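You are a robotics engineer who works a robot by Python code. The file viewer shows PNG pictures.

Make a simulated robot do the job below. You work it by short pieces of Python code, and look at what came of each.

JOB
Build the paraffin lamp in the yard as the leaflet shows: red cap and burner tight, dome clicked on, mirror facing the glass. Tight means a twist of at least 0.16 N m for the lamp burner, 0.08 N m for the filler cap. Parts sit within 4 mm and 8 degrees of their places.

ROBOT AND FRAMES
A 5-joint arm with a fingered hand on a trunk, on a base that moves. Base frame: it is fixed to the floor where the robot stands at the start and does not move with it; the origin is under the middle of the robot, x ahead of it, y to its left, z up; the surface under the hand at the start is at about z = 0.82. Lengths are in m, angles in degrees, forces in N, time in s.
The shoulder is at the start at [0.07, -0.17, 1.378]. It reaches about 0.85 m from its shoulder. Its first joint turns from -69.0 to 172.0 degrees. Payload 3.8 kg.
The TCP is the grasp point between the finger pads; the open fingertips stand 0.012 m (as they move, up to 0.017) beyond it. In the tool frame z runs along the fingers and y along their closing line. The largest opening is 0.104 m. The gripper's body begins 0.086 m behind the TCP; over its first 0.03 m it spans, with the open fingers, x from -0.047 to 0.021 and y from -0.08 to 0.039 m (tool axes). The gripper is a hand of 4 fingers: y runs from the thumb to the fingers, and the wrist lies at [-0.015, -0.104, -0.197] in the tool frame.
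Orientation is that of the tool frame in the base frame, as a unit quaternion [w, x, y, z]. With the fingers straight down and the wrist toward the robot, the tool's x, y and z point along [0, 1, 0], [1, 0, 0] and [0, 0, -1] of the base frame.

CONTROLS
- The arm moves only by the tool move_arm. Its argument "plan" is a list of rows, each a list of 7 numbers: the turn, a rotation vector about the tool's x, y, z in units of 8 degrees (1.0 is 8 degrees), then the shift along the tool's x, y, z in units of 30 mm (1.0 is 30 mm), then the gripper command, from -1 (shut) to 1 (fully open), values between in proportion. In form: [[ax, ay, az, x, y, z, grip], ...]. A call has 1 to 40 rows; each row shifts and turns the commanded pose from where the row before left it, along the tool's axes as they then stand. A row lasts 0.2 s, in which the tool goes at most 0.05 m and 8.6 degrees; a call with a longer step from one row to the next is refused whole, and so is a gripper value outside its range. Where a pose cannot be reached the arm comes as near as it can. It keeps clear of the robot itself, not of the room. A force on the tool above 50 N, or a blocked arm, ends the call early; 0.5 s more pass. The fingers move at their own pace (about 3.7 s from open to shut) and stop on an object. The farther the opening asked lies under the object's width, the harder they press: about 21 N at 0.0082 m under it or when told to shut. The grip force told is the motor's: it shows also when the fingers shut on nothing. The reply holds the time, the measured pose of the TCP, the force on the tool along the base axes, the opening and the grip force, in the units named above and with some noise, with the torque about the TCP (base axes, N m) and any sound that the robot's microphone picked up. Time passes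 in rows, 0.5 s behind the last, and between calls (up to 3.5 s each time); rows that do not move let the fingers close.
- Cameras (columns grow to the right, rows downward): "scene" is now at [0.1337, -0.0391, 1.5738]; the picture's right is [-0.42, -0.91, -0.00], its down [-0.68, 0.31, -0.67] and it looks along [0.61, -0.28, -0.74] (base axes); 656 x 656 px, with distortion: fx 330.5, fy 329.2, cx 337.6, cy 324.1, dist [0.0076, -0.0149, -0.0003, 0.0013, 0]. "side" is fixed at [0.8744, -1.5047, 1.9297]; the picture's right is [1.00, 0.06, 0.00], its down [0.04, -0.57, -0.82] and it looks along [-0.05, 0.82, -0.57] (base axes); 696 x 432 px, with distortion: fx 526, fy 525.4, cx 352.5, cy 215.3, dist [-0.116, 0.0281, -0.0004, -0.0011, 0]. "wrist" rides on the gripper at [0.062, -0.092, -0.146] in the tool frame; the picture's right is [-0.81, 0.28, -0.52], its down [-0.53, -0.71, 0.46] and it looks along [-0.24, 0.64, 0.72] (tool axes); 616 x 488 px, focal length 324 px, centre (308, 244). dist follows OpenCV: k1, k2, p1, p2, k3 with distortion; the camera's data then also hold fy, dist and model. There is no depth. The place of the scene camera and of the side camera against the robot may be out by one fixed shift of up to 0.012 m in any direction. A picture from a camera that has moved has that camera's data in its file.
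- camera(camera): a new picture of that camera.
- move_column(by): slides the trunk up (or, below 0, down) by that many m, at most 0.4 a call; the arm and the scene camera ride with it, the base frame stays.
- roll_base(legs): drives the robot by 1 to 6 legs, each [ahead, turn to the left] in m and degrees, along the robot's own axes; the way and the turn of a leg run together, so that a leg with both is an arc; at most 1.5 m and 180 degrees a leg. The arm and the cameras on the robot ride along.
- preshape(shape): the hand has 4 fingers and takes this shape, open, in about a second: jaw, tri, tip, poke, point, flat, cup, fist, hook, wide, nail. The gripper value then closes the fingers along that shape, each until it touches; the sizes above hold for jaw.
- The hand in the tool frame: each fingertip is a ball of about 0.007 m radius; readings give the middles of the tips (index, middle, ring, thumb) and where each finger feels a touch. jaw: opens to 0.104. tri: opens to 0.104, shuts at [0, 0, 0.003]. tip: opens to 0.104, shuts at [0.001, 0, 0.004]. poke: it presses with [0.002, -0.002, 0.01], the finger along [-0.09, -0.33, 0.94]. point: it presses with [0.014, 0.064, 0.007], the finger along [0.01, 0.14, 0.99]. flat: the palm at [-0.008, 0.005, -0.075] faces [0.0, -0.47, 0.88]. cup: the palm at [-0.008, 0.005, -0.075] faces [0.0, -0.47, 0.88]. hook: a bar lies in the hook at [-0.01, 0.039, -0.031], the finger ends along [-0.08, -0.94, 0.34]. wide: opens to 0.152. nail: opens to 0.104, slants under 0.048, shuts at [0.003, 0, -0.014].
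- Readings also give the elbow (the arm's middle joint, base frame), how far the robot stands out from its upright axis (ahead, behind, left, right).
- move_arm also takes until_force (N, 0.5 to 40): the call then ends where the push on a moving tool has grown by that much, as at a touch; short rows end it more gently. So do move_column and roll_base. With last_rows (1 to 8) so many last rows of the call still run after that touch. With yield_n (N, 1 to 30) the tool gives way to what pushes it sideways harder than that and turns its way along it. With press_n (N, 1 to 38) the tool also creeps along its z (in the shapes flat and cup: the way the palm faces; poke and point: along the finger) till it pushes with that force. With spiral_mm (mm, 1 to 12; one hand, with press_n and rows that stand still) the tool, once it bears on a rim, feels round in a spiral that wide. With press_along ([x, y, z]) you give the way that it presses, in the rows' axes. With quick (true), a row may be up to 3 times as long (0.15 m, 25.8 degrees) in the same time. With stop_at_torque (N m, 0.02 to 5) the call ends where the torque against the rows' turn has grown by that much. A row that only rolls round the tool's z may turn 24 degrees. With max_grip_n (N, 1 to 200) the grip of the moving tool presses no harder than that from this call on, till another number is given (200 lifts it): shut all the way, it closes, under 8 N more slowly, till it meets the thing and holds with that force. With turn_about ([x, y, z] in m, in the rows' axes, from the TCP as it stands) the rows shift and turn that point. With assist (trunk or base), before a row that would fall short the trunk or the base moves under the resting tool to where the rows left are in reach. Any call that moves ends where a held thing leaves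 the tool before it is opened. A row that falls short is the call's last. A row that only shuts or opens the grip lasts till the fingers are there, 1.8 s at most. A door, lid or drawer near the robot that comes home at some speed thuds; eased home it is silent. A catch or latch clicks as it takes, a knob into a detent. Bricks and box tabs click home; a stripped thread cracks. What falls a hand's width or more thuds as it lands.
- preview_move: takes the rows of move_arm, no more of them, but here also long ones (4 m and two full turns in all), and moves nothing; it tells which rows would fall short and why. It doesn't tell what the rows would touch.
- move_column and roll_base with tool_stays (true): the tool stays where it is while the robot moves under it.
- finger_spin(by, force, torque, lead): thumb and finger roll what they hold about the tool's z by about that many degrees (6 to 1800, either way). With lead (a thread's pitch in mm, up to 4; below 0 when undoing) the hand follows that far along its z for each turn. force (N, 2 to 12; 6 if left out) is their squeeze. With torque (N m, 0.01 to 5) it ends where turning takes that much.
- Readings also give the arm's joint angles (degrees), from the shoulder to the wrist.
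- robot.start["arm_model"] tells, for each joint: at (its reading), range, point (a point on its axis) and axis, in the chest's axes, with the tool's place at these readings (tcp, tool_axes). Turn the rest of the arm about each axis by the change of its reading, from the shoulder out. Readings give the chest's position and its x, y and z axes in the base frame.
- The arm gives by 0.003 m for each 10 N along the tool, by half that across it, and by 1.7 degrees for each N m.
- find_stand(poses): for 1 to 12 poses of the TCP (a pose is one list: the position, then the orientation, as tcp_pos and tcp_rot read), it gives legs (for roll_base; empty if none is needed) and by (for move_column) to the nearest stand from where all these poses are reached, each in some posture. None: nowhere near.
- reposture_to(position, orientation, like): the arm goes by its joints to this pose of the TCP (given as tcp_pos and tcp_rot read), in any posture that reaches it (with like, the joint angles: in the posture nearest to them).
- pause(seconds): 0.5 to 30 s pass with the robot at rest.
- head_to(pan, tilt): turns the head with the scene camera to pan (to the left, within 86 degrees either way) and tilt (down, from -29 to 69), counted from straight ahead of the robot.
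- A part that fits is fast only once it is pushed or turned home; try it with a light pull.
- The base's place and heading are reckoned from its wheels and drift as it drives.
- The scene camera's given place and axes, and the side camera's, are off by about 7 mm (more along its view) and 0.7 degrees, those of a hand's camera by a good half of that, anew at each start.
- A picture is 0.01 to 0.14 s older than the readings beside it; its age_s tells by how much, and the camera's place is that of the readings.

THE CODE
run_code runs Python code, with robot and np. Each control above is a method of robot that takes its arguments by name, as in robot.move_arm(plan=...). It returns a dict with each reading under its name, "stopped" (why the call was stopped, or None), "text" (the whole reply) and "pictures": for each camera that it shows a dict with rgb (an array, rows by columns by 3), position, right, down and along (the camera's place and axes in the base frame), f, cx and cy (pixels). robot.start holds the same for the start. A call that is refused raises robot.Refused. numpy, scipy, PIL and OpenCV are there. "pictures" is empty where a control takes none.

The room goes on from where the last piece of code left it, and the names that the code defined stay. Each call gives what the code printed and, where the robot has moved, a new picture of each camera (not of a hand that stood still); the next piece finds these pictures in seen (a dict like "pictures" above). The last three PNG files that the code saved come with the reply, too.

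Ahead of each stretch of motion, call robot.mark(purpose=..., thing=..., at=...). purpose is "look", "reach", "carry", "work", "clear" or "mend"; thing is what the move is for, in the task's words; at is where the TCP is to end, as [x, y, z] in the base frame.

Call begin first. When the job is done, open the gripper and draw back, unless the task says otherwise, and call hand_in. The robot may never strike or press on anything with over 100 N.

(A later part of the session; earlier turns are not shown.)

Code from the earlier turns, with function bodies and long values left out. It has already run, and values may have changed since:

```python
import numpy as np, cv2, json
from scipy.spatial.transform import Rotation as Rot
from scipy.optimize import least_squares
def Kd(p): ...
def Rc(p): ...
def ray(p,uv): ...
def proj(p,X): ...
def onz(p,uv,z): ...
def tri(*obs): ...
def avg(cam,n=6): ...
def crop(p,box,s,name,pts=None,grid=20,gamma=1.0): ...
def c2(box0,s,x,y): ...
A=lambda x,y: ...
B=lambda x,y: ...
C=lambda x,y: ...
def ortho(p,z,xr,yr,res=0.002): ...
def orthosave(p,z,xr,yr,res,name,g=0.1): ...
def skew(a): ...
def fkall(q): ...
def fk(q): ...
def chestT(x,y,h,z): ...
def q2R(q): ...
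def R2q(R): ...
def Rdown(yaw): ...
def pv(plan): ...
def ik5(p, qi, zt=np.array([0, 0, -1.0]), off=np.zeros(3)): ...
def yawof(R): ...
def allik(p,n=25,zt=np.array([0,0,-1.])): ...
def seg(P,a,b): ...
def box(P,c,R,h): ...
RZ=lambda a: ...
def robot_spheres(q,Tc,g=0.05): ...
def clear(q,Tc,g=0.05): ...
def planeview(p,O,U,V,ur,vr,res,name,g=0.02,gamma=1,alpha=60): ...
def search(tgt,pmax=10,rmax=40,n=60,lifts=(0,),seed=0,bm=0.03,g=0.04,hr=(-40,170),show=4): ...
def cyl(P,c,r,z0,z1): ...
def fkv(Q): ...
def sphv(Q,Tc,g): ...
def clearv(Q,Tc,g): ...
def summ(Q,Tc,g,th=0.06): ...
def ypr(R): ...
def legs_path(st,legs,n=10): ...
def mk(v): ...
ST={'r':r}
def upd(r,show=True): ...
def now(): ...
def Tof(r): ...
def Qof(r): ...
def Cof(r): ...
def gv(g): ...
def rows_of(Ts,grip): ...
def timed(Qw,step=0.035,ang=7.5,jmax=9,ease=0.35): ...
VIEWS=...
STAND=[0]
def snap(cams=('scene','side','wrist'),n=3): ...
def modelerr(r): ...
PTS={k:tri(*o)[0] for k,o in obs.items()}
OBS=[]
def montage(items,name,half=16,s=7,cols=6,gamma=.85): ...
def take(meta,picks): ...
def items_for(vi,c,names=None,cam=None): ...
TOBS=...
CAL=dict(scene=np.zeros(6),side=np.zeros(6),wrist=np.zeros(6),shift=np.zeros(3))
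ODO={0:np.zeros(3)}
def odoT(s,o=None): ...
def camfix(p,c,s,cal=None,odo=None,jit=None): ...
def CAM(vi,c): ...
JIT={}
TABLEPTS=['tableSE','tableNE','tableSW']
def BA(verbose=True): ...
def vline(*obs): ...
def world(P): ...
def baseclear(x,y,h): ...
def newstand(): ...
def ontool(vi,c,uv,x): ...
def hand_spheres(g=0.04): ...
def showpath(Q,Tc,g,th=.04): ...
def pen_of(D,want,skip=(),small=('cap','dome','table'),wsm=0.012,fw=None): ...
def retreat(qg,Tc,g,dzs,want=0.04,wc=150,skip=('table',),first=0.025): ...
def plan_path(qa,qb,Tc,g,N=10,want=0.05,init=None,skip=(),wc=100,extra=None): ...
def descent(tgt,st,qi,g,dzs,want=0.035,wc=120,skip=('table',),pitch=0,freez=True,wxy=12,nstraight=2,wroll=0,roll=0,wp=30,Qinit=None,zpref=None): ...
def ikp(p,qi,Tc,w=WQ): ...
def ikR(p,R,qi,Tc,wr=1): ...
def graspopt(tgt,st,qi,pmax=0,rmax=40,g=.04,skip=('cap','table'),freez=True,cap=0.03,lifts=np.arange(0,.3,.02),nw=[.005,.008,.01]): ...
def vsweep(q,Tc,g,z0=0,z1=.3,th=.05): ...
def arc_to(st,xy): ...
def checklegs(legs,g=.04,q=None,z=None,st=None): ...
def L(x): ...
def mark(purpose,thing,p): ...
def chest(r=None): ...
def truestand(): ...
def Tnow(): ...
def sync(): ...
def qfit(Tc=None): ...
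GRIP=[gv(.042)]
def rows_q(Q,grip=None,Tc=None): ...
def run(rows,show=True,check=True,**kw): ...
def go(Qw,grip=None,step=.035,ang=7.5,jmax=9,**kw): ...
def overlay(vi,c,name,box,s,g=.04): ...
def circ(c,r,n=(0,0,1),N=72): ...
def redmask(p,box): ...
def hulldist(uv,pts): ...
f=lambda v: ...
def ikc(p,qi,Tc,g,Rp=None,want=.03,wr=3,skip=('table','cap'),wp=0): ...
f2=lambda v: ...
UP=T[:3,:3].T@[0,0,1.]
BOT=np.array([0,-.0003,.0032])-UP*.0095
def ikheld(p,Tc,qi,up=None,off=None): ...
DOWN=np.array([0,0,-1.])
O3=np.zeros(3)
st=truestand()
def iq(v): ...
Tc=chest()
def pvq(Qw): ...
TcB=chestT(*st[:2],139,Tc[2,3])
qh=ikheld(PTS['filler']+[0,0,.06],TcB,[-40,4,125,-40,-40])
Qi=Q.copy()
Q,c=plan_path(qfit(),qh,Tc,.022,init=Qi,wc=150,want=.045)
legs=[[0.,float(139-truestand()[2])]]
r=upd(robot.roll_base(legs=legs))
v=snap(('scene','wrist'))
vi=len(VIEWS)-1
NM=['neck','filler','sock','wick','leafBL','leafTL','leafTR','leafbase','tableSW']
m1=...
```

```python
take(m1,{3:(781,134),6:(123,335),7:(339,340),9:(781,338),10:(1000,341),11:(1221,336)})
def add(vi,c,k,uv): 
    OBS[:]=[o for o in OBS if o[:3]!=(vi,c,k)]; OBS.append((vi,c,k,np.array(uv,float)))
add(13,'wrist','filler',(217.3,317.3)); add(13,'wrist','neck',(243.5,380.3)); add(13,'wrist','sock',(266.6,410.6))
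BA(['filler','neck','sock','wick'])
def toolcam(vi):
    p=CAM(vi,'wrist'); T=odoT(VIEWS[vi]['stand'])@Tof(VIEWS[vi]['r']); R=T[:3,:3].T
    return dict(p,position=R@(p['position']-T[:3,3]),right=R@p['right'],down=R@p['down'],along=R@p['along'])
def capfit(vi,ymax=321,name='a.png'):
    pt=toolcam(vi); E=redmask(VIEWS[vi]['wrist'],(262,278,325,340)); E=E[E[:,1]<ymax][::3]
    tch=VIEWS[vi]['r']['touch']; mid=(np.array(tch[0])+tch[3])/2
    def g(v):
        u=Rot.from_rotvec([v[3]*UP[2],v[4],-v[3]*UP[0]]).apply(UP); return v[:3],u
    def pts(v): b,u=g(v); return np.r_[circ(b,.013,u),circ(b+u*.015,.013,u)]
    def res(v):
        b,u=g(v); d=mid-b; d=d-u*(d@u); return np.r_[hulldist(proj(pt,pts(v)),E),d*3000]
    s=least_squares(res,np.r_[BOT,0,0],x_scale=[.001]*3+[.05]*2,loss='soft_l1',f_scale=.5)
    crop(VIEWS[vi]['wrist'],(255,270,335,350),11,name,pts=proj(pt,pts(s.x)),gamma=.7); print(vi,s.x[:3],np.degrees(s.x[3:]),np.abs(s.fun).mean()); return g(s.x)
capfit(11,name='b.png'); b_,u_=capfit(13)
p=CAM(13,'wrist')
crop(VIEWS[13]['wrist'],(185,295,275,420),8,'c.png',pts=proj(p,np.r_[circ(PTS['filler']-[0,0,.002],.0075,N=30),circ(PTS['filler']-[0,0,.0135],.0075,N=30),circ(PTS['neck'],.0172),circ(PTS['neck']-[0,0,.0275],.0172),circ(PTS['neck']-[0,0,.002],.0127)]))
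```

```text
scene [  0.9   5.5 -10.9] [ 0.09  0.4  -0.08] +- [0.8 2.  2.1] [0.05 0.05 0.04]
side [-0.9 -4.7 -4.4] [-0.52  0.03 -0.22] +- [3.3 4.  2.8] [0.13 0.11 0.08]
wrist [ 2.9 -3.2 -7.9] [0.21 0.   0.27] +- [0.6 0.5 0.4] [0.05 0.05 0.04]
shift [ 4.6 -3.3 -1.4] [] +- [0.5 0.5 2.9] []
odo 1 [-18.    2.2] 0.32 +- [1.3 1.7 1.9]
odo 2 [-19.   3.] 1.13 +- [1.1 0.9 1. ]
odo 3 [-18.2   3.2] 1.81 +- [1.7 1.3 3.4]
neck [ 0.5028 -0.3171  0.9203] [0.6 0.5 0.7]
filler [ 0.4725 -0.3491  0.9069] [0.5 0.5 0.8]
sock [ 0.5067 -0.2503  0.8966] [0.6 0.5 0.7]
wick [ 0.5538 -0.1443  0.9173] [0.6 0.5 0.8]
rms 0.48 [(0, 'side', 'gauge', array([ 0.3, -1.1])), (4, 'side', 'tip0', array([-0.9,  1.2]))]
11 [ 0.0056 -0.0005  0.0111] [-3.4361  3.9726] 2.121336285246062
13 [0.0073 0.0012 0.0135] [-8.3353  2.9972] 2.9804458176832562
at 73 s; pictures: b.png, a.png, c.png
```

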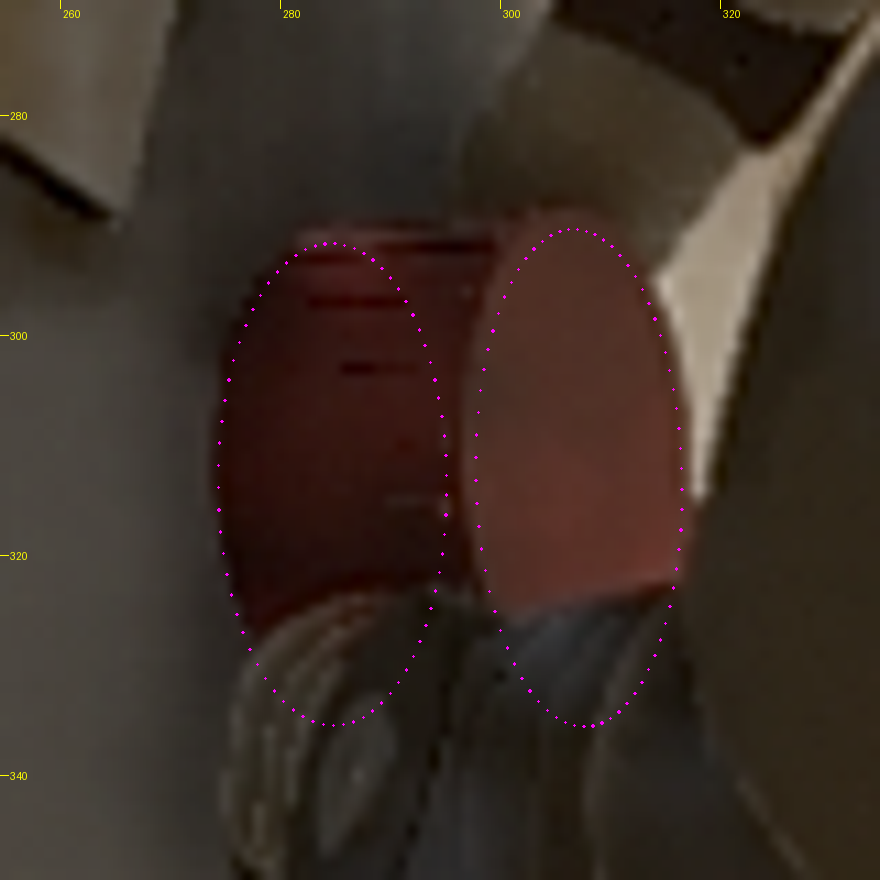

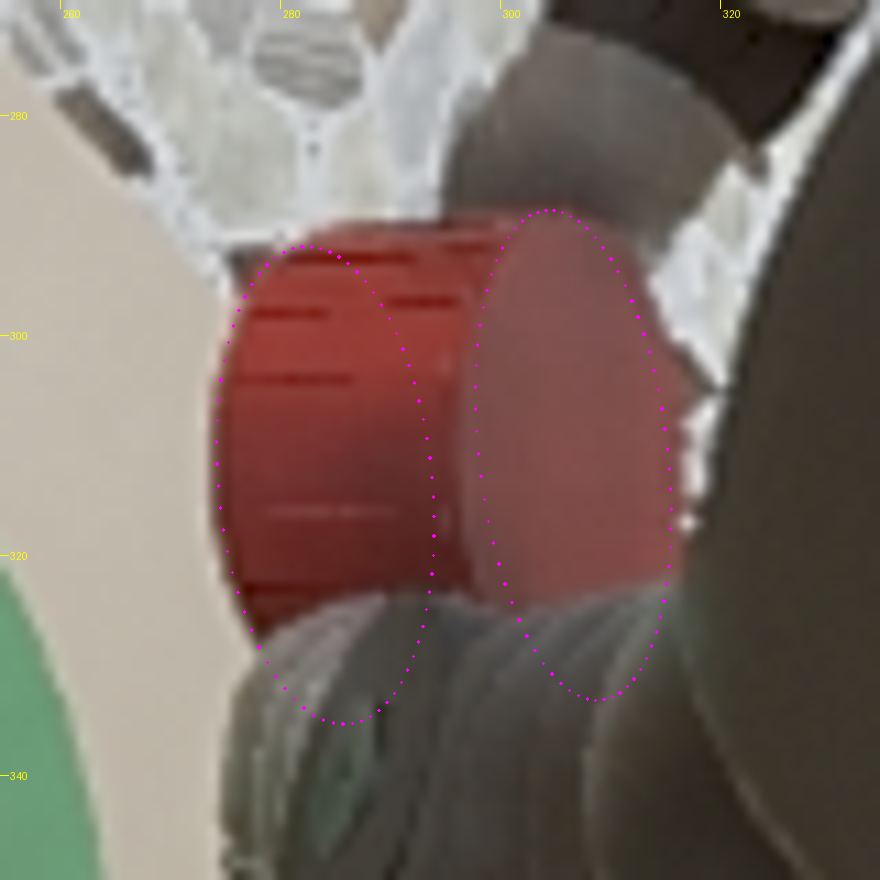

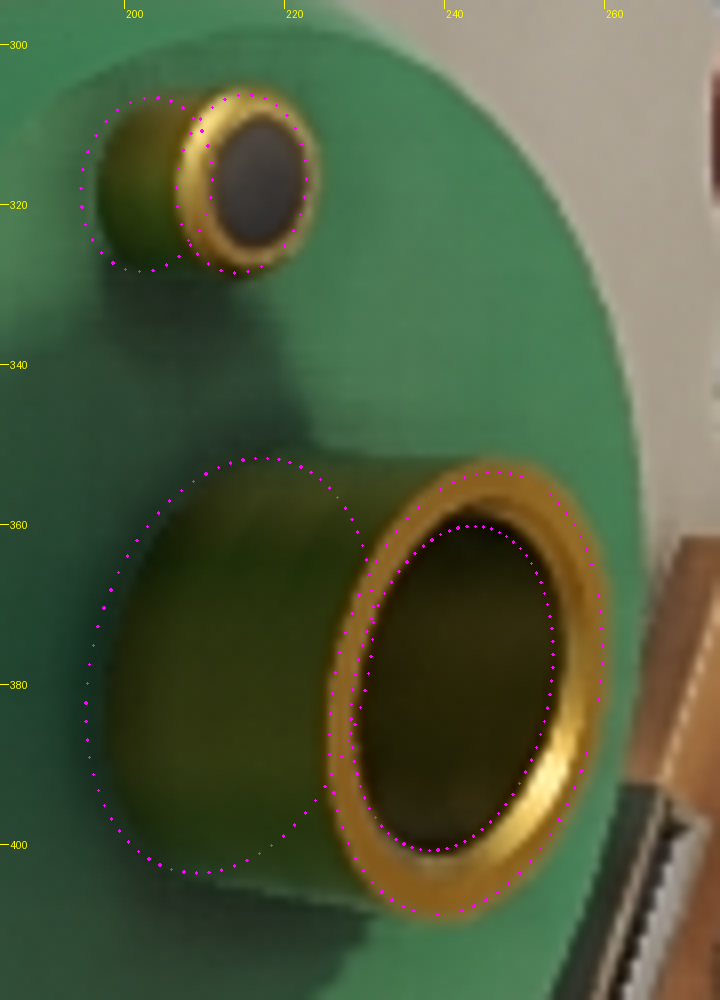

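```python
BOT=np.array([.0058,-.0003,.0118])
CMD=[None]
def rowT(row):
    T=np.eye(4);T[:3,:3]=Rot.from_rotvec(np.radians(np.array(row[:3])*8)).as_matrix();T[:3,3]=np.array(row[3:6])*.03;return T
def run(rows,show=True,check=True,**kw):
    if check:
        t=pv(rows)
        if not t.startswith('every row'): raise RuntimeError(t)
    M=np.eye(4)
    for row in rows: M=M@rowT(row)
    Tm=Tof(ST['r'])@M; Tcm=None if CMD[0] is None else CMD[0]@M
    r=upd(robot.move_arm(plan=rows,**kw),show); GRIP[0]=rows[-1][6]
    CMD[0]=None if r['stopped'] else (Tm if Tcm is None else Tcm)
    if show: print('   map tcp',Tnow()[:3,3],ypr(Tnow()),'err vs meas-start',((Tof(r)-Tm)[:3,3]*1000).round(1),'vs cmd',None if Tcm is None else ((Tof(r)-Tcm)[:3,3]*1000).round(1))
    return r
def line(pa,pb,n,up=None,off=None,Tc=None,q=None):
    Tc=chest() if Tc is None else Tc; q=qfit() if q is None else q; out=[]
    for t in np.linspace(0,1,n+1)[1:]: q=ikheld(pa+(pb-pa)*t,Tc,q,up,off); out.append(q)
    return np.array(out)
def held(off=None): T=Tnow(); return T[:3,3]+T[:3,:3]@(BOT if off is None else off)
F=PTS['filler']
r=go(line(held(),F+[0,0,.005],4),step=.02,ang=5); print(held()-F,Tnow()[:3,:3]@UP)
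v=snap(('wrist',),4); p=CAM(-1,'wrist'); T=Tnow(); u=T[:3,:3]@UP
crop(v['wrist'],(235,270,335,360),10,'a.png',pts=proj(p,np.r_[circ(F,.005,N=20),circ(F-[0,0,.002],.008,N=30),circ(F-[0,0,.0115],.008,N=30),circ(held(),.013,u),circ(held()+u*.015,.013,u)]),gamma=.7)
```

```text
{'stopped': None, 't': 74.2, 'tcp_pos': [0.4987, -0.3507, 0.9237], 'wrist_force': [0.5, 0.0, 0.5], 'ft_torque': [-0.04, 0.0, -0.01], 'finger_gap': 0.02, 'gripper_force': 3.9, 'fingertips': [[0.0014, 0.0155, 0.0042], [-0.008, -0.0023, -0.0564], [-0.0251, -0.0051, -0.0622], [0.0001, -0.0194, 0.004]], 'touch': [[0.0009, 0.0111, 0.0037], None, None, [-0.0004, -0.0134, 0.0028]], 'joint angles': [-38.8, 3.7, 0.0, 115.0, 0.0, -28.8, -41.8], "joints allow a turn about the tool's z of": [0.0, 0.0], 'trunk travel left (down, up)': [-0.931, 0.009], 'robot x, y, heading': [0.576, -0.6924, 137.7], 'chest position': [0.5755, -0.6925, 1.4792]} ypr [172.2   0.3 -31.8]
   map tcp [ 0.4697 -0.3501  0.9237] [174.    0.3 -31.8] err vs meas-start [-2.3  0.3 -1.3] vs cmd None
[-0.0024  0.0003  0.0037] [ 0.0014 -0.0057  1.    ]
view 14
at 74 s; pictures: scene, wrist, side, a.png
```

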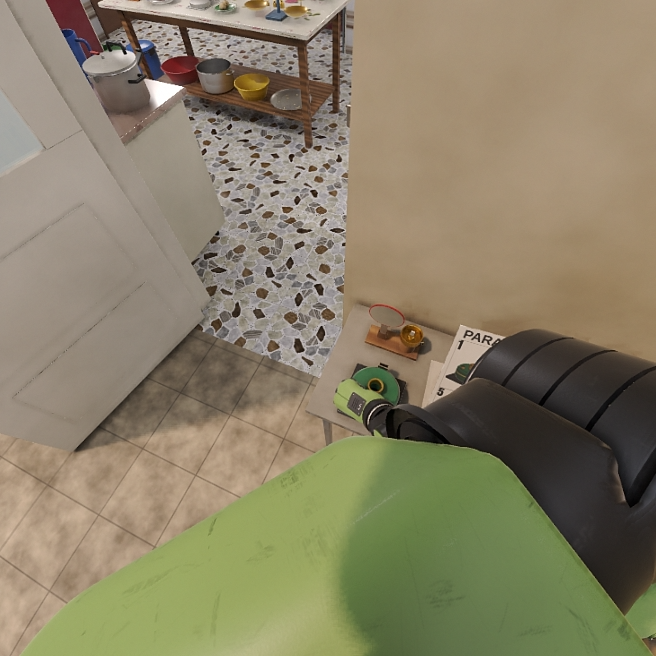

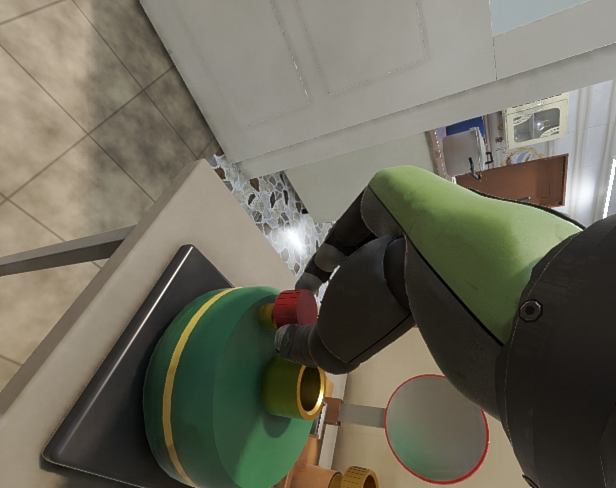

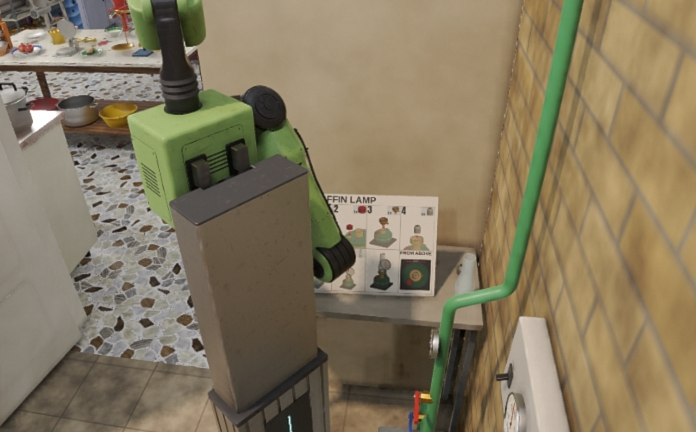

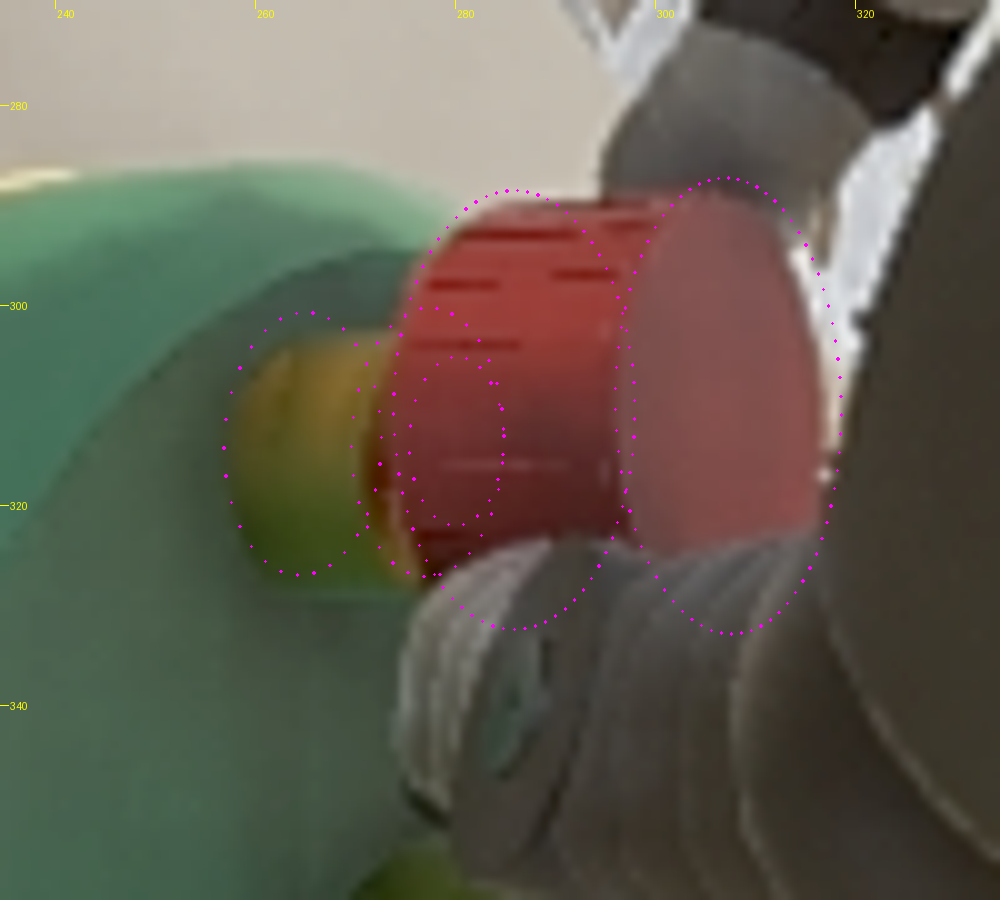

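```python
F1=F+[.0004,0,0]
Qd=np.r_[[qfit()],line(held(),F1+[0,0,.003],1),line(F1+[0,0,.003],F1-[0,0,.011],10)]
r=run(rows_q(Qd),until_force=2.5); print(held()-F,Tnow()[:3,:3]@UP)
v=snap(('wrist',),4); p=CAM(-1,'wrist'); T=Tnow(); u=T[:3,:3]@UP
crop(v['wrist'],(235,270,335,360),10,'a.png',pts=proj(p,np.r_[circ(F-[0,0,.0115],.008,N=30),circ(held(),.013,u),circ(held()+u*.015,.013,u)]),gamma=.7)
```

```text
{'stopped': "stopped in row 9: the force on the tool changed by as much as was asked; the commanded pose now lies on the row's line, as far along as the tool got", 't': 76.4, 'tcp_pos': [0.5028, -0.3522, 0.9171], 'wrist_force': [-0.2, 0.5, 0.6], 'ft_torque': [0.01, 0.04, 0.01], 'finger_gap': 0.0212, 'gripper_force': 4.9, 'fingertips': [[0.0014, 0.0155, 0.0042], [-0.008, -0.0023, -0.0564], [-0.0252, -0.0052, -0.0632], [0.0001, -0.0194, 0.004]], 'touch': [[0.0008, 0.0118, 0.0039], None, None, [-0.0004, -0.0137, 0.0014]], 'joint angles': [-38.8, 3.9, 0.0, 113.7, 0.0, -27.9, -41.1], "joints allow a turn about the tool's z of": [0.0, 0.0], 'trunk travel left (down, up)': [-0.931, 0.009], 'robot x, y, heading': [0.576, -0.6924, 137.7], 'chest position': [0.5754, -0.6925, 1.4792], 'stopped in row 9': "the force on the tool changed by as much as was asked; the commanded pose now lies on the row's line, as far along as the tool got"} ypr [171.8   0.  -31.2]
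   map tcp [ 0.4739 -0.3514  0.9171] [173.6   0.  -31.2] err vs meas-start [ 1.4 -1.2  8.1] vs cmd [-1.  -0.8  6.8]
[ 0.0018 -0.0012 -0.0029] [-0.0021  0.0061  1.    ]
view 15
at 76 s; pictures: scene, wrist, side, a.png
```

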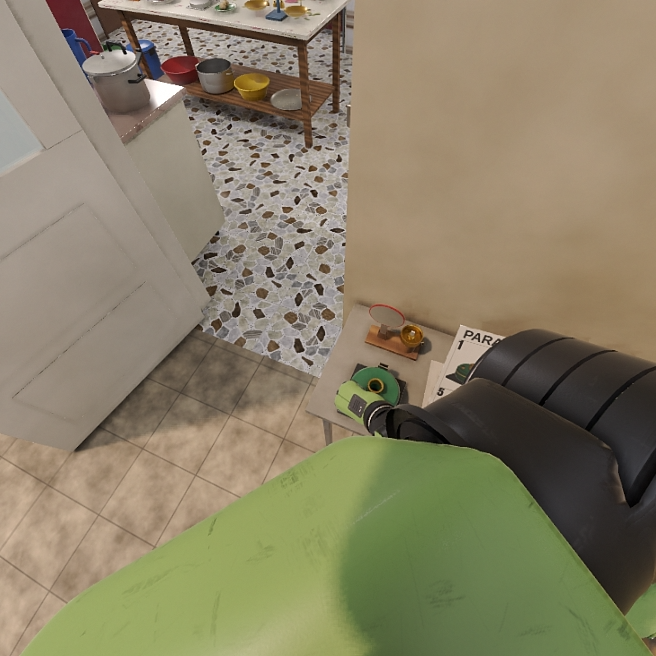

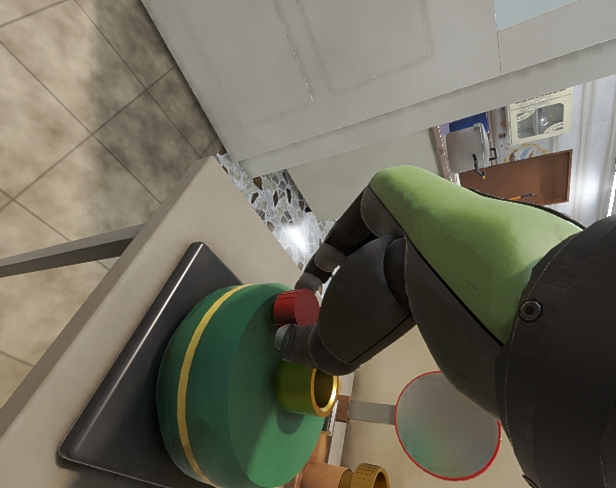

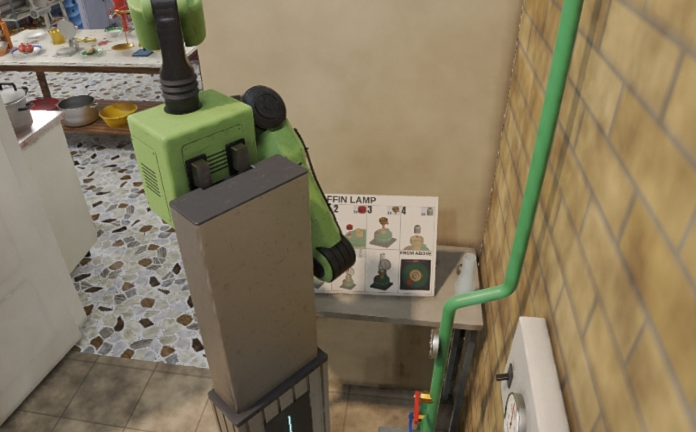

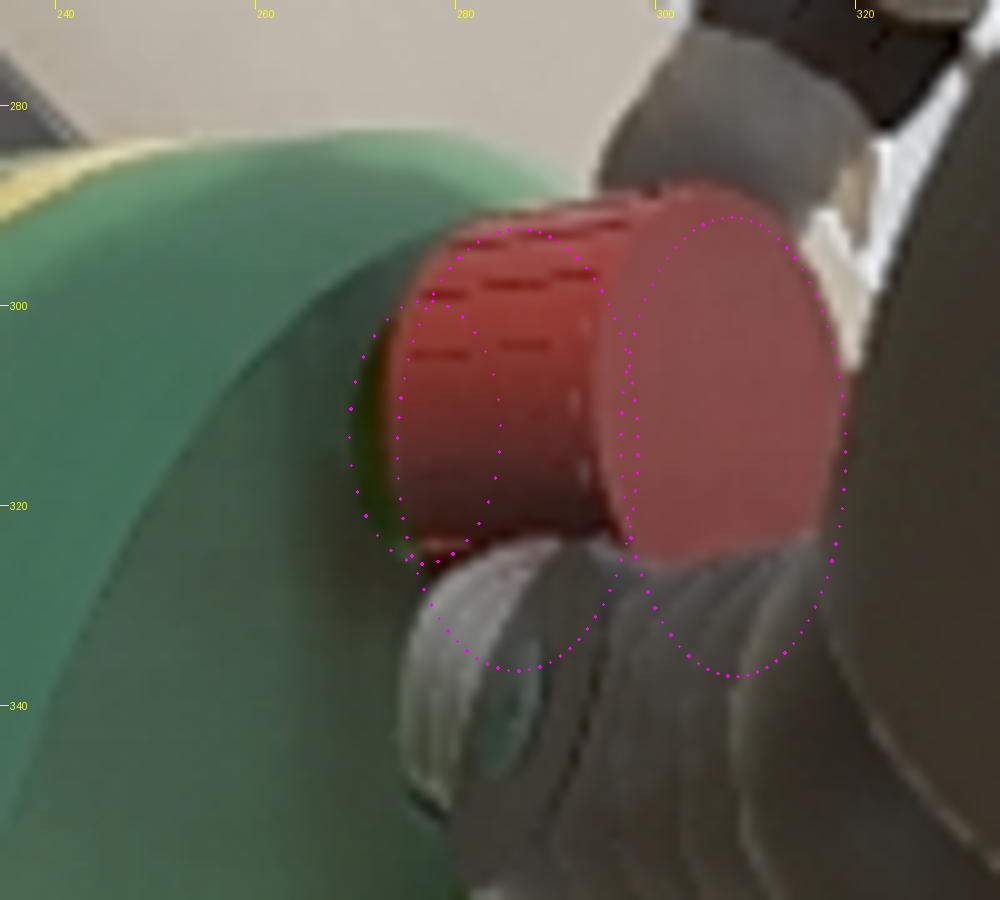

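```python
for i,v in enumerate(VIEWS):
    if 'wrist' in v:
        T=Tof(v['r']); p=v['wrist']; print(i,(T[:3,:3].T@(p['position']-T[:3,3])*1000).round(1),(T[:3,:3].T@p['along']),(T[:3,:3].T@p['right']))
for i in range(4):
    c=robot.camera(camera='wrist'); p=c['pictures']['wrist']; print(p['position'],p['along'],c['taken'])
r=upd(robot.pause(seconds=0.5)); p=robot.camera(camera='wrist')['pictures']['wrist']; print(p['position'],p['along'])
```

```text
0 [  59.4  -92.7 -147.2] [-0.2408  0.6447  0.7256] [-0.8094  0.2791 -0.5167]
2 [  60.5  -91.2 -146.6] [-0.2443  0.6445  0.7245] [-0.8114  0.2733 -0.5167]
3 [  60.5  -92.  -146.5] [-0.242   0.6457  0.7242] [-0.8115  0.2744 -0.5159]
4 [  61.8  -90.3 -144.8] [-0.2416  0.6441  0.7259] [-0.8109  0.2768 -0.5155]
5 [  61.8  -93.3 -147.7] [-0.2451  0.6453  0.7237] [-0.8104  0.2734 -0.5183]
6 [  62.1  -90.5 -146.2] [-0.2427  0.6457  0.724 ] [-0.8117  0.2734 -0.5161]
7 [  63.2  -91.1 -145.6] [-0.2441  0.6455  0.7237] [-0.8097  0.275  -0.5183]
8 [  62.3  -92.5 -148.3] [-0.2432  0.6452  0.7242] [-0.8095  0.2764 -0.518 ]
9 [  63.   -92.3 -147.1] [-0.2448  0.6458  0.7232] [-0.8108  0.2726 -0.518 ]
10 [  63.1  -92.1 -148.7] [-0.2436  0.6451  0.7242] [-0.8094  0.2763 -0.5184]
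11 [  63.2  -91.6 -149. ] [-0.2446  0.6427  0.7259] [-0.8106  0.2753 -0.5168]
12 [  60.8  -93.3 -145.6] [-0.2431  0.6452  0.7244] [-0.8085  0.2779 -0.5187]
13 [  64.2  -90.9 -147.3] [-0.2426  0.646   0.7237] [-0.8109  0.2745 -0.5169]
14 [  62.3  -93.  -146.5] [-0.2417  0.6444  0.7255] [-0.8105  0.2772 -0.516 ]
15 [  64.1  -91.1 -146.6] [-0.2447  0.6448  0.7241] [-0.8103  0.274  -0.5179]
[ 0.5744 -0.4945  1.0094] [-0.5553  0.6698 -0.4929] 
[ 0.5744 -0.4945  1.0094] [-0.5553  0.6698 -0.4929] 
[ 0.5744 -0.4945  1.0094] [-0.5553  0.6698 -0.4929] 
[ 0.5744 -0.4945  1.0094] [-0.5553  0.6698 -0.4929] 
{'stopped': None, 't': 76.9, 'tcp_pos': [0.5023, -0.3527, 0.9167], 'wrist_force': [0.8, -0.1, 0.7], 'mean force': [0.21, -0.05, 0.9], 'ft_torque': [-0.01, 0.01, 0.01], 'finger_gap': 0.0189, 'gripper_force': 4.0, 'fingertips': [[0.0004, 0.0159, 0.0044], [-0.008, -0.0023, -0.0564], [-0.0252, -0.0052, -0.0632], [0.0001, -0.0194, 0.004]], 'touch': [[0.0001, 0.0111, 0.0042], None, None, [0.0004, -0.0126, 0.0016]], 'joint angles': [-38.7, 4.0, 0.0, 113.7, 0.0, -28.1, -41.0], 'trunk travel left (down, up)': [-0.931, 0.009], 'robot x, y, heading': [0.576, -0.6924, 137.7], 'chest position': [0.5756, -0.6928, 1.4792]} ypr [171.8   0.  -31.2]
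[ 0.5749 -0.4937  1.0109] [-0.5555  0.6699 -0.4925]
at 77 s; pictures: scene, wrist, side
```

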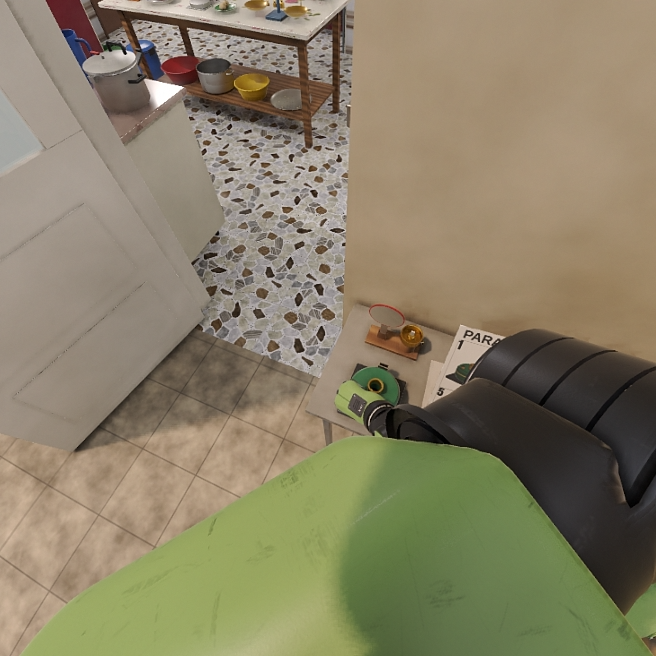

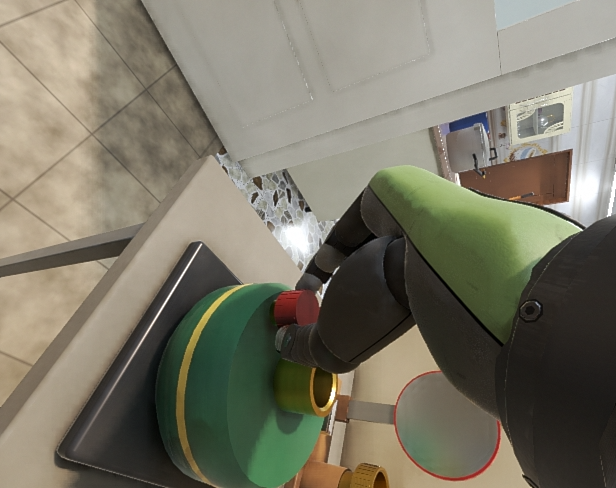

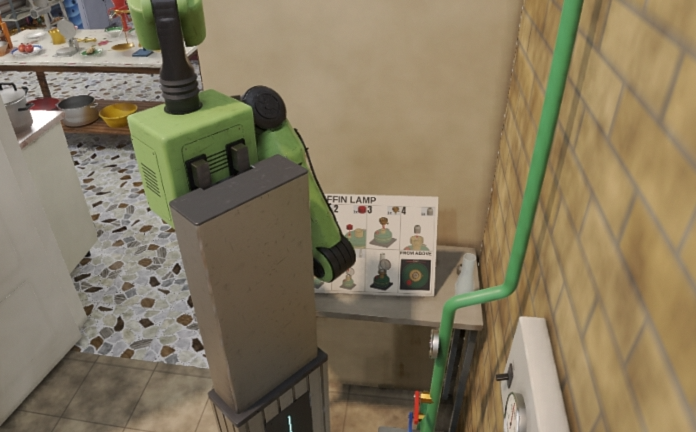

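```python
Ms=[]
for v in VIEWS:
    if 'wrist' in v:
        T=Tof(v['r']); p=v['wrist']; Ms.append((T[:3,:3].T@(p['position']-T[:3,3]),T[:3,:3].T@Rc(p).T))
CT_P=np.mean([m[0] for m in Ms],0); CT_R=Rot.from_matrix([m[1] for m in Ms]).mean().as_matrix(); print(CT_P)
def mix(v,w):
    p=v['wrist']; p.setdefault('raw',(p['position'].copy(),Rc(p).T)); T=Tof(v['r'])
    R=Rot.from_matrix([T[:3,:3]@CT_R,p['raw'][1]]).mean([w+1e-9,1-w+1e-9]).as_matrix()
    p.update(position=w*(T[:3,3]+T[:3,:3]@CT_P)+(1-w)*p['raw'][0],right=R[:,0],down=R[:,1],along=R[:,2])
JS=dict(scene=np.r_[[.001]*3,[.001]*3],wrist=np.r_[[.0006]*3,[.001]*3])
from scipy.sparse import lil_matrix
def BA(verbose=True):
    names=[k for k in PTS if sum(o[2]==k for o in OBS)>=2]; stands=sorted(s for s in ODO if s)
    groups={}
    for vi,c,k,uv in OBS:
        if k in names: groups.setdefault((vi,c),[]).append((names.index(k),uv))
    gk=[g for g in groups if g[1]!='side']; o0={s:ODO[s].copy() for s in stands}
    def unp(x):
        cal=dict(scene=x[0:6],side=x[6:12],wrist=x[12:18],shift=x[18:21]); odo={0:np.zeros(3)}; i=21
        for s in stands: odo[s]=x[i:i+3]; i+=3
        jit={}
        for g in gk: jit[g]=x[i:i+6]; i+=6
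        return cal,odo,jit,x[i:].reshape(-1,3)
    def res(x,det=False):
        cal,odo,jit,X=unp(x); out=[];dd=[]
        for (vi,c),L in groups.items():
            p=camfix(VIEWS[vi][c],c,VIEWS[vi]['stand'],cal,odo,jit.get((vi,c)))
            e=proj(p,X[[l[0] for l in L]])-np.array([l[1] for l in L]); out.append(e.ravel()/0.35)
            if det: dd+=[(vi,c,names[l[0]],ee.round(1)) for l,ee in zip(L,e)]
        for vi,c,f,uv in TOBS:
            v=VIEWS[vi]; p=camfix(v[c],c,v['stand'],cal,odo,jit.get((vi,c))); T=odoT(v['stand'],odo[v['stand']])@Tof(v['r'])
            e=proj(p,T[:3,:3]@v['r']['fingertips'][f]+T[:3,3])[0]-uv; out.append(e/(2.0 if c=='wrist' else 0.9))
            if det: dd.append((vi,c,'tip%d'%f,e.round(1)))
        for c,sp,sr in(('scene',.006,.009),('side',.007,.009),('wrist',.003,.005)): out.append(cal[c]/np.r_[sp,sp,sp*1.4,sr,sr,sr])
        out.append(cal['shift']/.006)
        for s in stands: out.append((odo[s]-o0[s])/.03)
        for g in gk: out.append(jit[g]/JS[g[1]])
        zs=np.array([X[names.index(k),2] for k in TABLEPTS if k in names]); out.append((zs-zs.mean())/.001)
        return dd if det else np.concatenate(out)
    x0=np.r_[CAL['scene'],CAL['side'],CAL['wrist'],CAL['shift'],np.ravel([ODO[s] for s in stands]),np.ravel([JIT.get(g,np.zeros(6)) for g in gk]),np.ravel([PTS[k] for k in names])]
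    s=least_squares(res,x0,loss='soft_l1',f_scale=2,x_scale=.003,ftol=1e-5,max_nfev=25)
    cal,odo,jit,X=unp(s.x); CAL.update(cal); ODO.update(odo); JIT.update(jit)
    sig=np.sqrt(np.diag(np.linalg.inv(s.jac.T@s.jac+1e-6*np.eye(len(x0))))); sg=unp(sig)
    for k,xx in zip(names,X): PTS[k]=xx
    for c in ('wrist',): print(c,(CAL[c][:3]*1000).round(1),np.degrees(CAL[c][3:]).round(2),'+-',(sg[0][c][:3]*1000).round(1),np.degrees(sg[0][c][3:]).round(2))
    for s_ in stands[-1:]: print('odo',s_,(ODO[s_][:2]*1000).round(1),np.degrees(ODO[s_][2]).round(2),'+-',(sg[1][s_]*1000).round(1))
    if verbose:
        for k,xx,e in zip(names,X,sg[3]):
            if verbose is True or k in verbose: print(k,xx,(e*1000).round(1))
    dd=res(s.x,True); print('cost %.1f'%s.cost,'rms',np.sqrt(np.mean([d[3]@d[3] for d in dd])).round(2),[d for d in dd if np.abs(d[3]).max()>1.2])
for w_ in (0,1,.5):
    for v in VIEWS:
        if 'wrist' in v: mix(v,w_)
    BA(['filler']); print(w_,{g[0]:(j[:3]*1000).round(1) for g,j in JIT.items() if g[1]=='wrist'})
it=[]
for vi in (13,14,15): it+=items_for(vi,'wrist',['neck','plateSW','plateSE','tableSW'],CAM(vi,'wrist'))
m1=montage(it,'a.png',half=32,s=5,cols=4)
```

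```text
[ 0.0622 -0.0919 -0.1469]
wrist [ 2.8 -2.7 -8.2] [ 0.27 -0.02  0.28] +- [0.7 0.8 0.8] [0.06 0.06 0.06]
odo 3 [-19.3   4. ] 1.78 +- [2.  1.7 3.3]
filler [ 0.4721 -0.3489  0.9069] [0.8 0.7 1. ]
cost 109.8 rms 0.43 []
0 {0: array([ 0.4, -0.1, -0.4]), 2: array([-0.2, -0. ,  0.1]), 3: array([ 0.1,  0.2, -0.1]), 6: array([ 0. ,  0.5, -0.6]), 7: array([-0.1,  0.1,  0.2]), 8: array([-0.3, -0.1,  0.7]), 9: array([ 0.7, -0.9, -0. ]), 13: array([-0.4, -0. ,  0.1])}
wrist [ 2.6 -0.8 -7.1] [0.31 0.04 0.31] +- [0.8 0.8 0.8] [0.06 0.07 0.06]
odo 3 [-21.5   0.9] 1.74 +- [2.  1.8 3.3]
filler [ 0.4719 -0.3479  0.9061] [0.8 0.8 1. ]
cost 121.2 rms 0.45 []
1 {0: array([ 0.7,  0.2, -1.1]), 2: array([-0. , -0.2,  0.4]), 3: array([ 0.1,  0.1, -0.1]), 6: array([ 0.3,  0.3, -0.2]), 7: array([-0.4,  0.1,  0.4]), 8: array([0. , 0.1, 0.1]), 9: array([ 0.1, -0.5, -0.2]), 13: array([-0.7, -0.1,  0.2])}
wrist [ 2.7 -1.7 -7.6] [0.29 0.01 0.3 ] +- [0.7 0.8 0.8] [0.06 0.07 0.06]
odo 3 [-20.4   2.4] 1.76 +- [2.  1.7 3.3]
filler [ 0.472  -0.3484  0.9065] [0.8 0.8 1. ]
cost 112.9 rms 0.44 []
0.5 {0: array([ 0.5,  0.1, -0.7]), 2: array([-0.1, -0.1,  0.2]), 3: array([ 0.1,  0.2, -0.1]), 6: array([ 0.2,  0.4, -0.4]), 7: array([-0.3,  0.1,  0.3]), 8: array([-0.1,  0. ,  0.4]), 9: array([ 0.4, -0.7, -0.1]), 13: array([-0.5, -0.1,  0.2])}
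at 77 s; pictures: a.png
```

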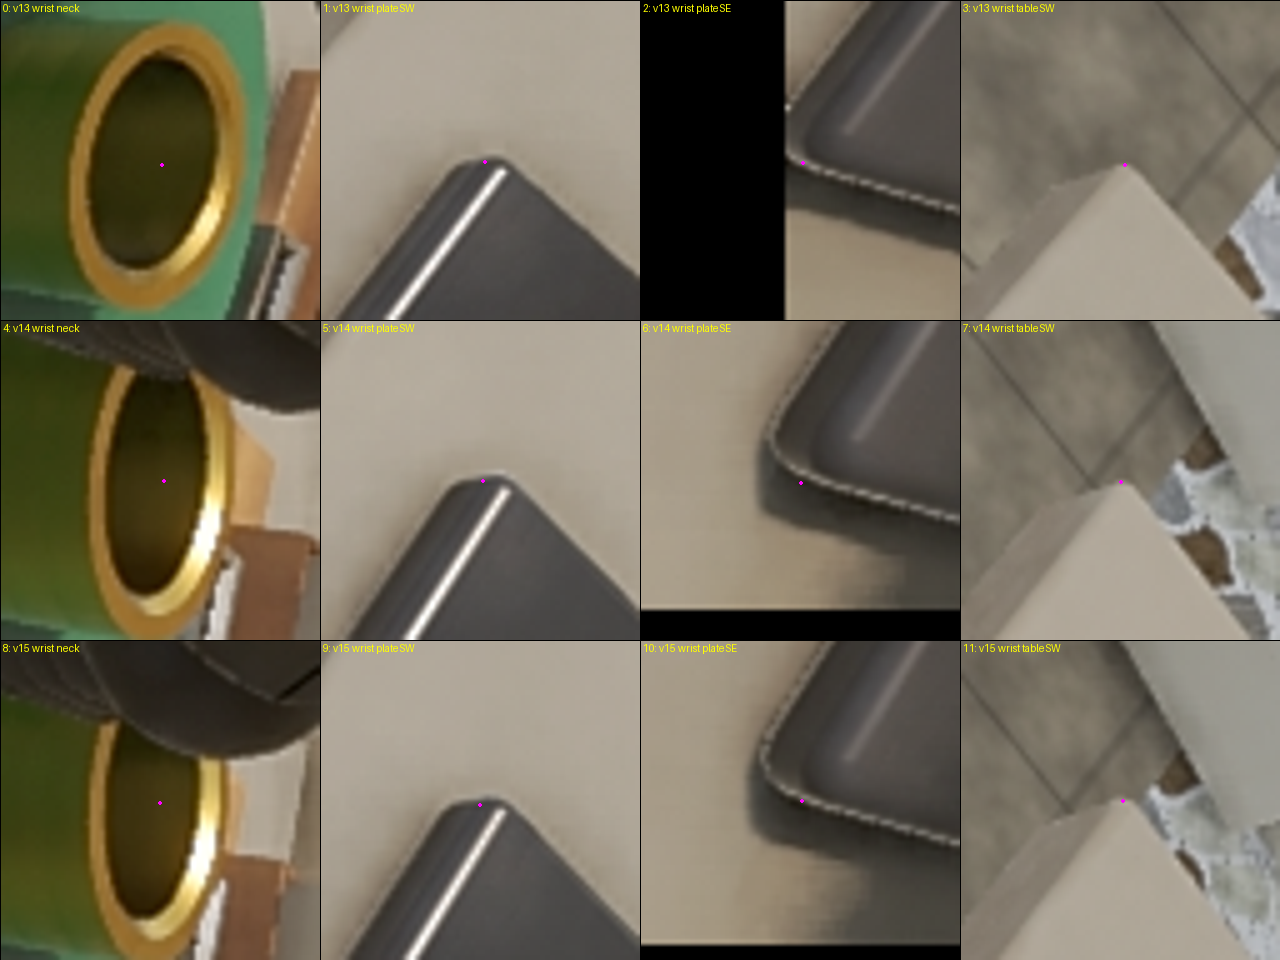

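```python
def tmix(v):
    p=v['wrist']; T=np.eye(4); T[:3,:3]=Rot.from_matrix(Rc(p).T).as_matrix()@CT_R.T; T[:3,3]=p['position']-T[:3,:3]@CT_P; return T
def snap(cams=('wrist',),n=4):
    v=dict(r={k:x for k,x in ST['r'].items() if k!='pictures'},stand=STAND[0])
    for c in cams: v[c]=avg(c,n)
    if 'wrist' in v: mix(v,.5)
    VIEWS.append(v); print('view',len(VIEWS)-1); return v
def Tview(vi=-1): return odoT(VIEWS[vi]['stand'])@tmix(VIEWS[vi])
def toolcam():
    e=CAL['wrist']; R=CT_R@cv2.Rodrigues(np.array(e[3:]))[0]
    return dict(position=CT_P+CT_R@e[:3],right=R[:,0],down=R[:,1],along=R[:,2],f=323.6,cx=308.,cy=244.)
v=snap(); T=Tview(); F=PTS['filler']; print((T[:3,3]+T[:3,:3]@BOT-F)*1000,(T[:3,3]+T[:3,:3]@[.0002,-.0008,.003]-F)*1000)
crop(v['wrist'],(255,275,335,345),14,'a.png',gamma=.6,grid=10)
```

```text
view 16
[-0.1069 -3.0745 -2.3994] [ 0.4179 -2.9051  8.0288]
at 77 s; pictures: a.png
```

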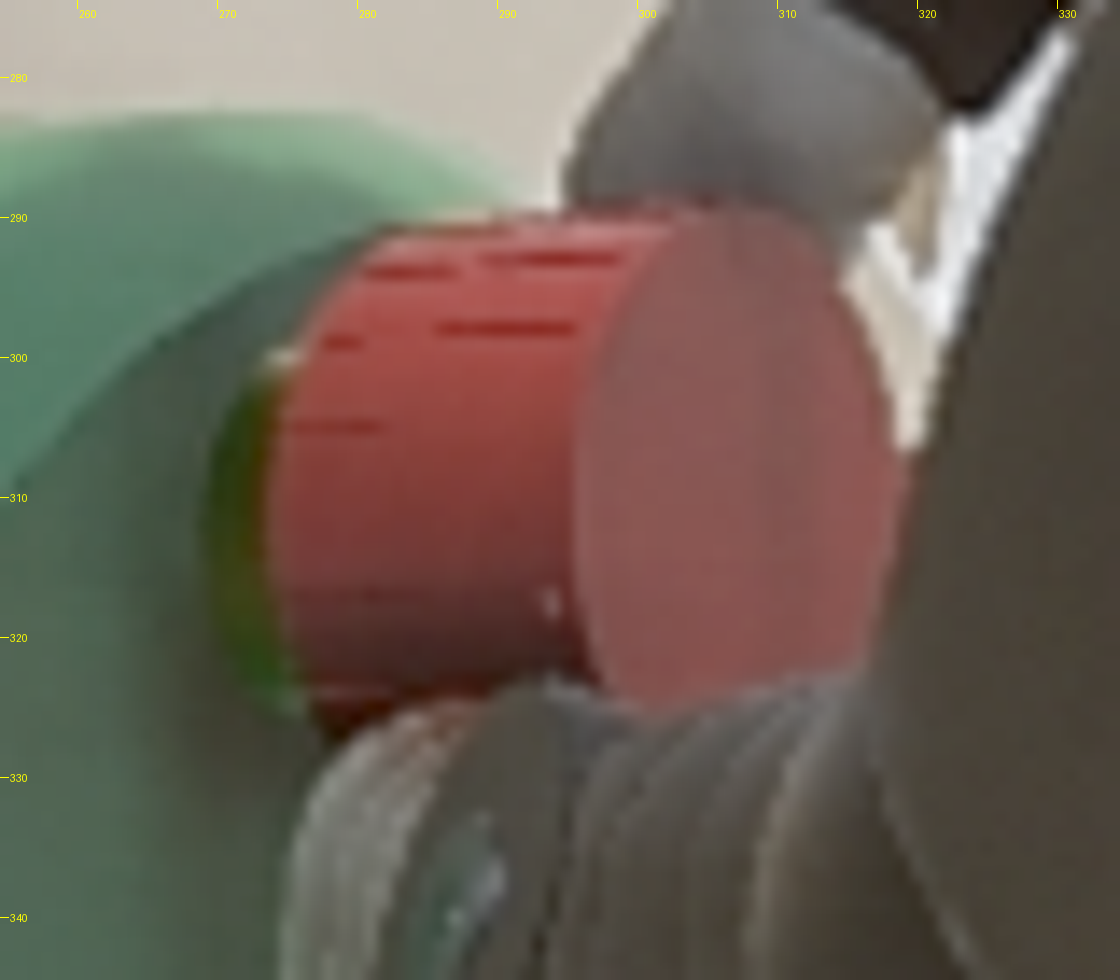

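```python
h0=held(); h1=h0+[0,.002,0]
Qd=np.r_[[qfit()],line(h0,h1,2),line(h1,h1-[0,0,.006],6)]
r=run(rows_q(Qd),until_force=2.0)
v=snap(); T=Tview(); print((T[:3,3]+T[:3,:3]@BOT-F)*1000)
p=CAM(-1,'wrist')
crop(v['wrist'],(255,275,335,345),14,'a.png',gamma=.6,grid=10,pts=proj(p,np.r_[circ(F-[0,0,.0105],.008,N=30),circ(F-[0,0,.003],.013),circ(F+[0,0,.012],.013)]))
```

```text
{'stopped': "stopped in row 6: the force on the tool changed by as much as was asked; the commanded pose now lies on the row's line, as far along as the tool got", 't': 78.6, 'tcp_pos': [0.5016, -0.3495, 0.9164], 'wrist_force': [-0.9, 1.2, 0.5], 'ft_torque': [0.04, -0.01, 0.03], 'finger_gap': 0.02, 'gripper_force': 5.0, 'fingertips': [[0.0004, 0.0159, 0.0044], [-0.008, -0.0023, -0.0564], [-0.0252, -0.0052, -0.0632], [0.0001, -0.0194, 0.004]], 'touch': [[0.0004, 0.0109, 0.0041], None, None, [0.0003, -0.013, 0.0017]], 'joint angles': [-38.4, 4.3, 0.0, 113.3, 0.0, -27.9, -40.7], "joints allow a turn about the tool's z of": [0.0, 0.0], 'trunk travel left (down, up)': [-0.931, 0.009], 'robot x, y, heading': [0.576, -0.6924, 137.7], 'chest position': [0.5752, -0.6927, 1.4792], 'stopped in row 6': "the force on the tool changed by as much as was asked; the commanded pose now lies on the row's line, as far along as the tool got"} ypr [171.8   0.  -31.2]
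   map tcp [ 0.4707 -0.3495  0.9164] [173.6   0.  -31.2] err vs meas-start [-0.8  1.3  5.7] vs cmd None
view 17
[-1.2211  0.214  -3.9457]
at 79 s; pictures: scene, wrist, side, a.png
```

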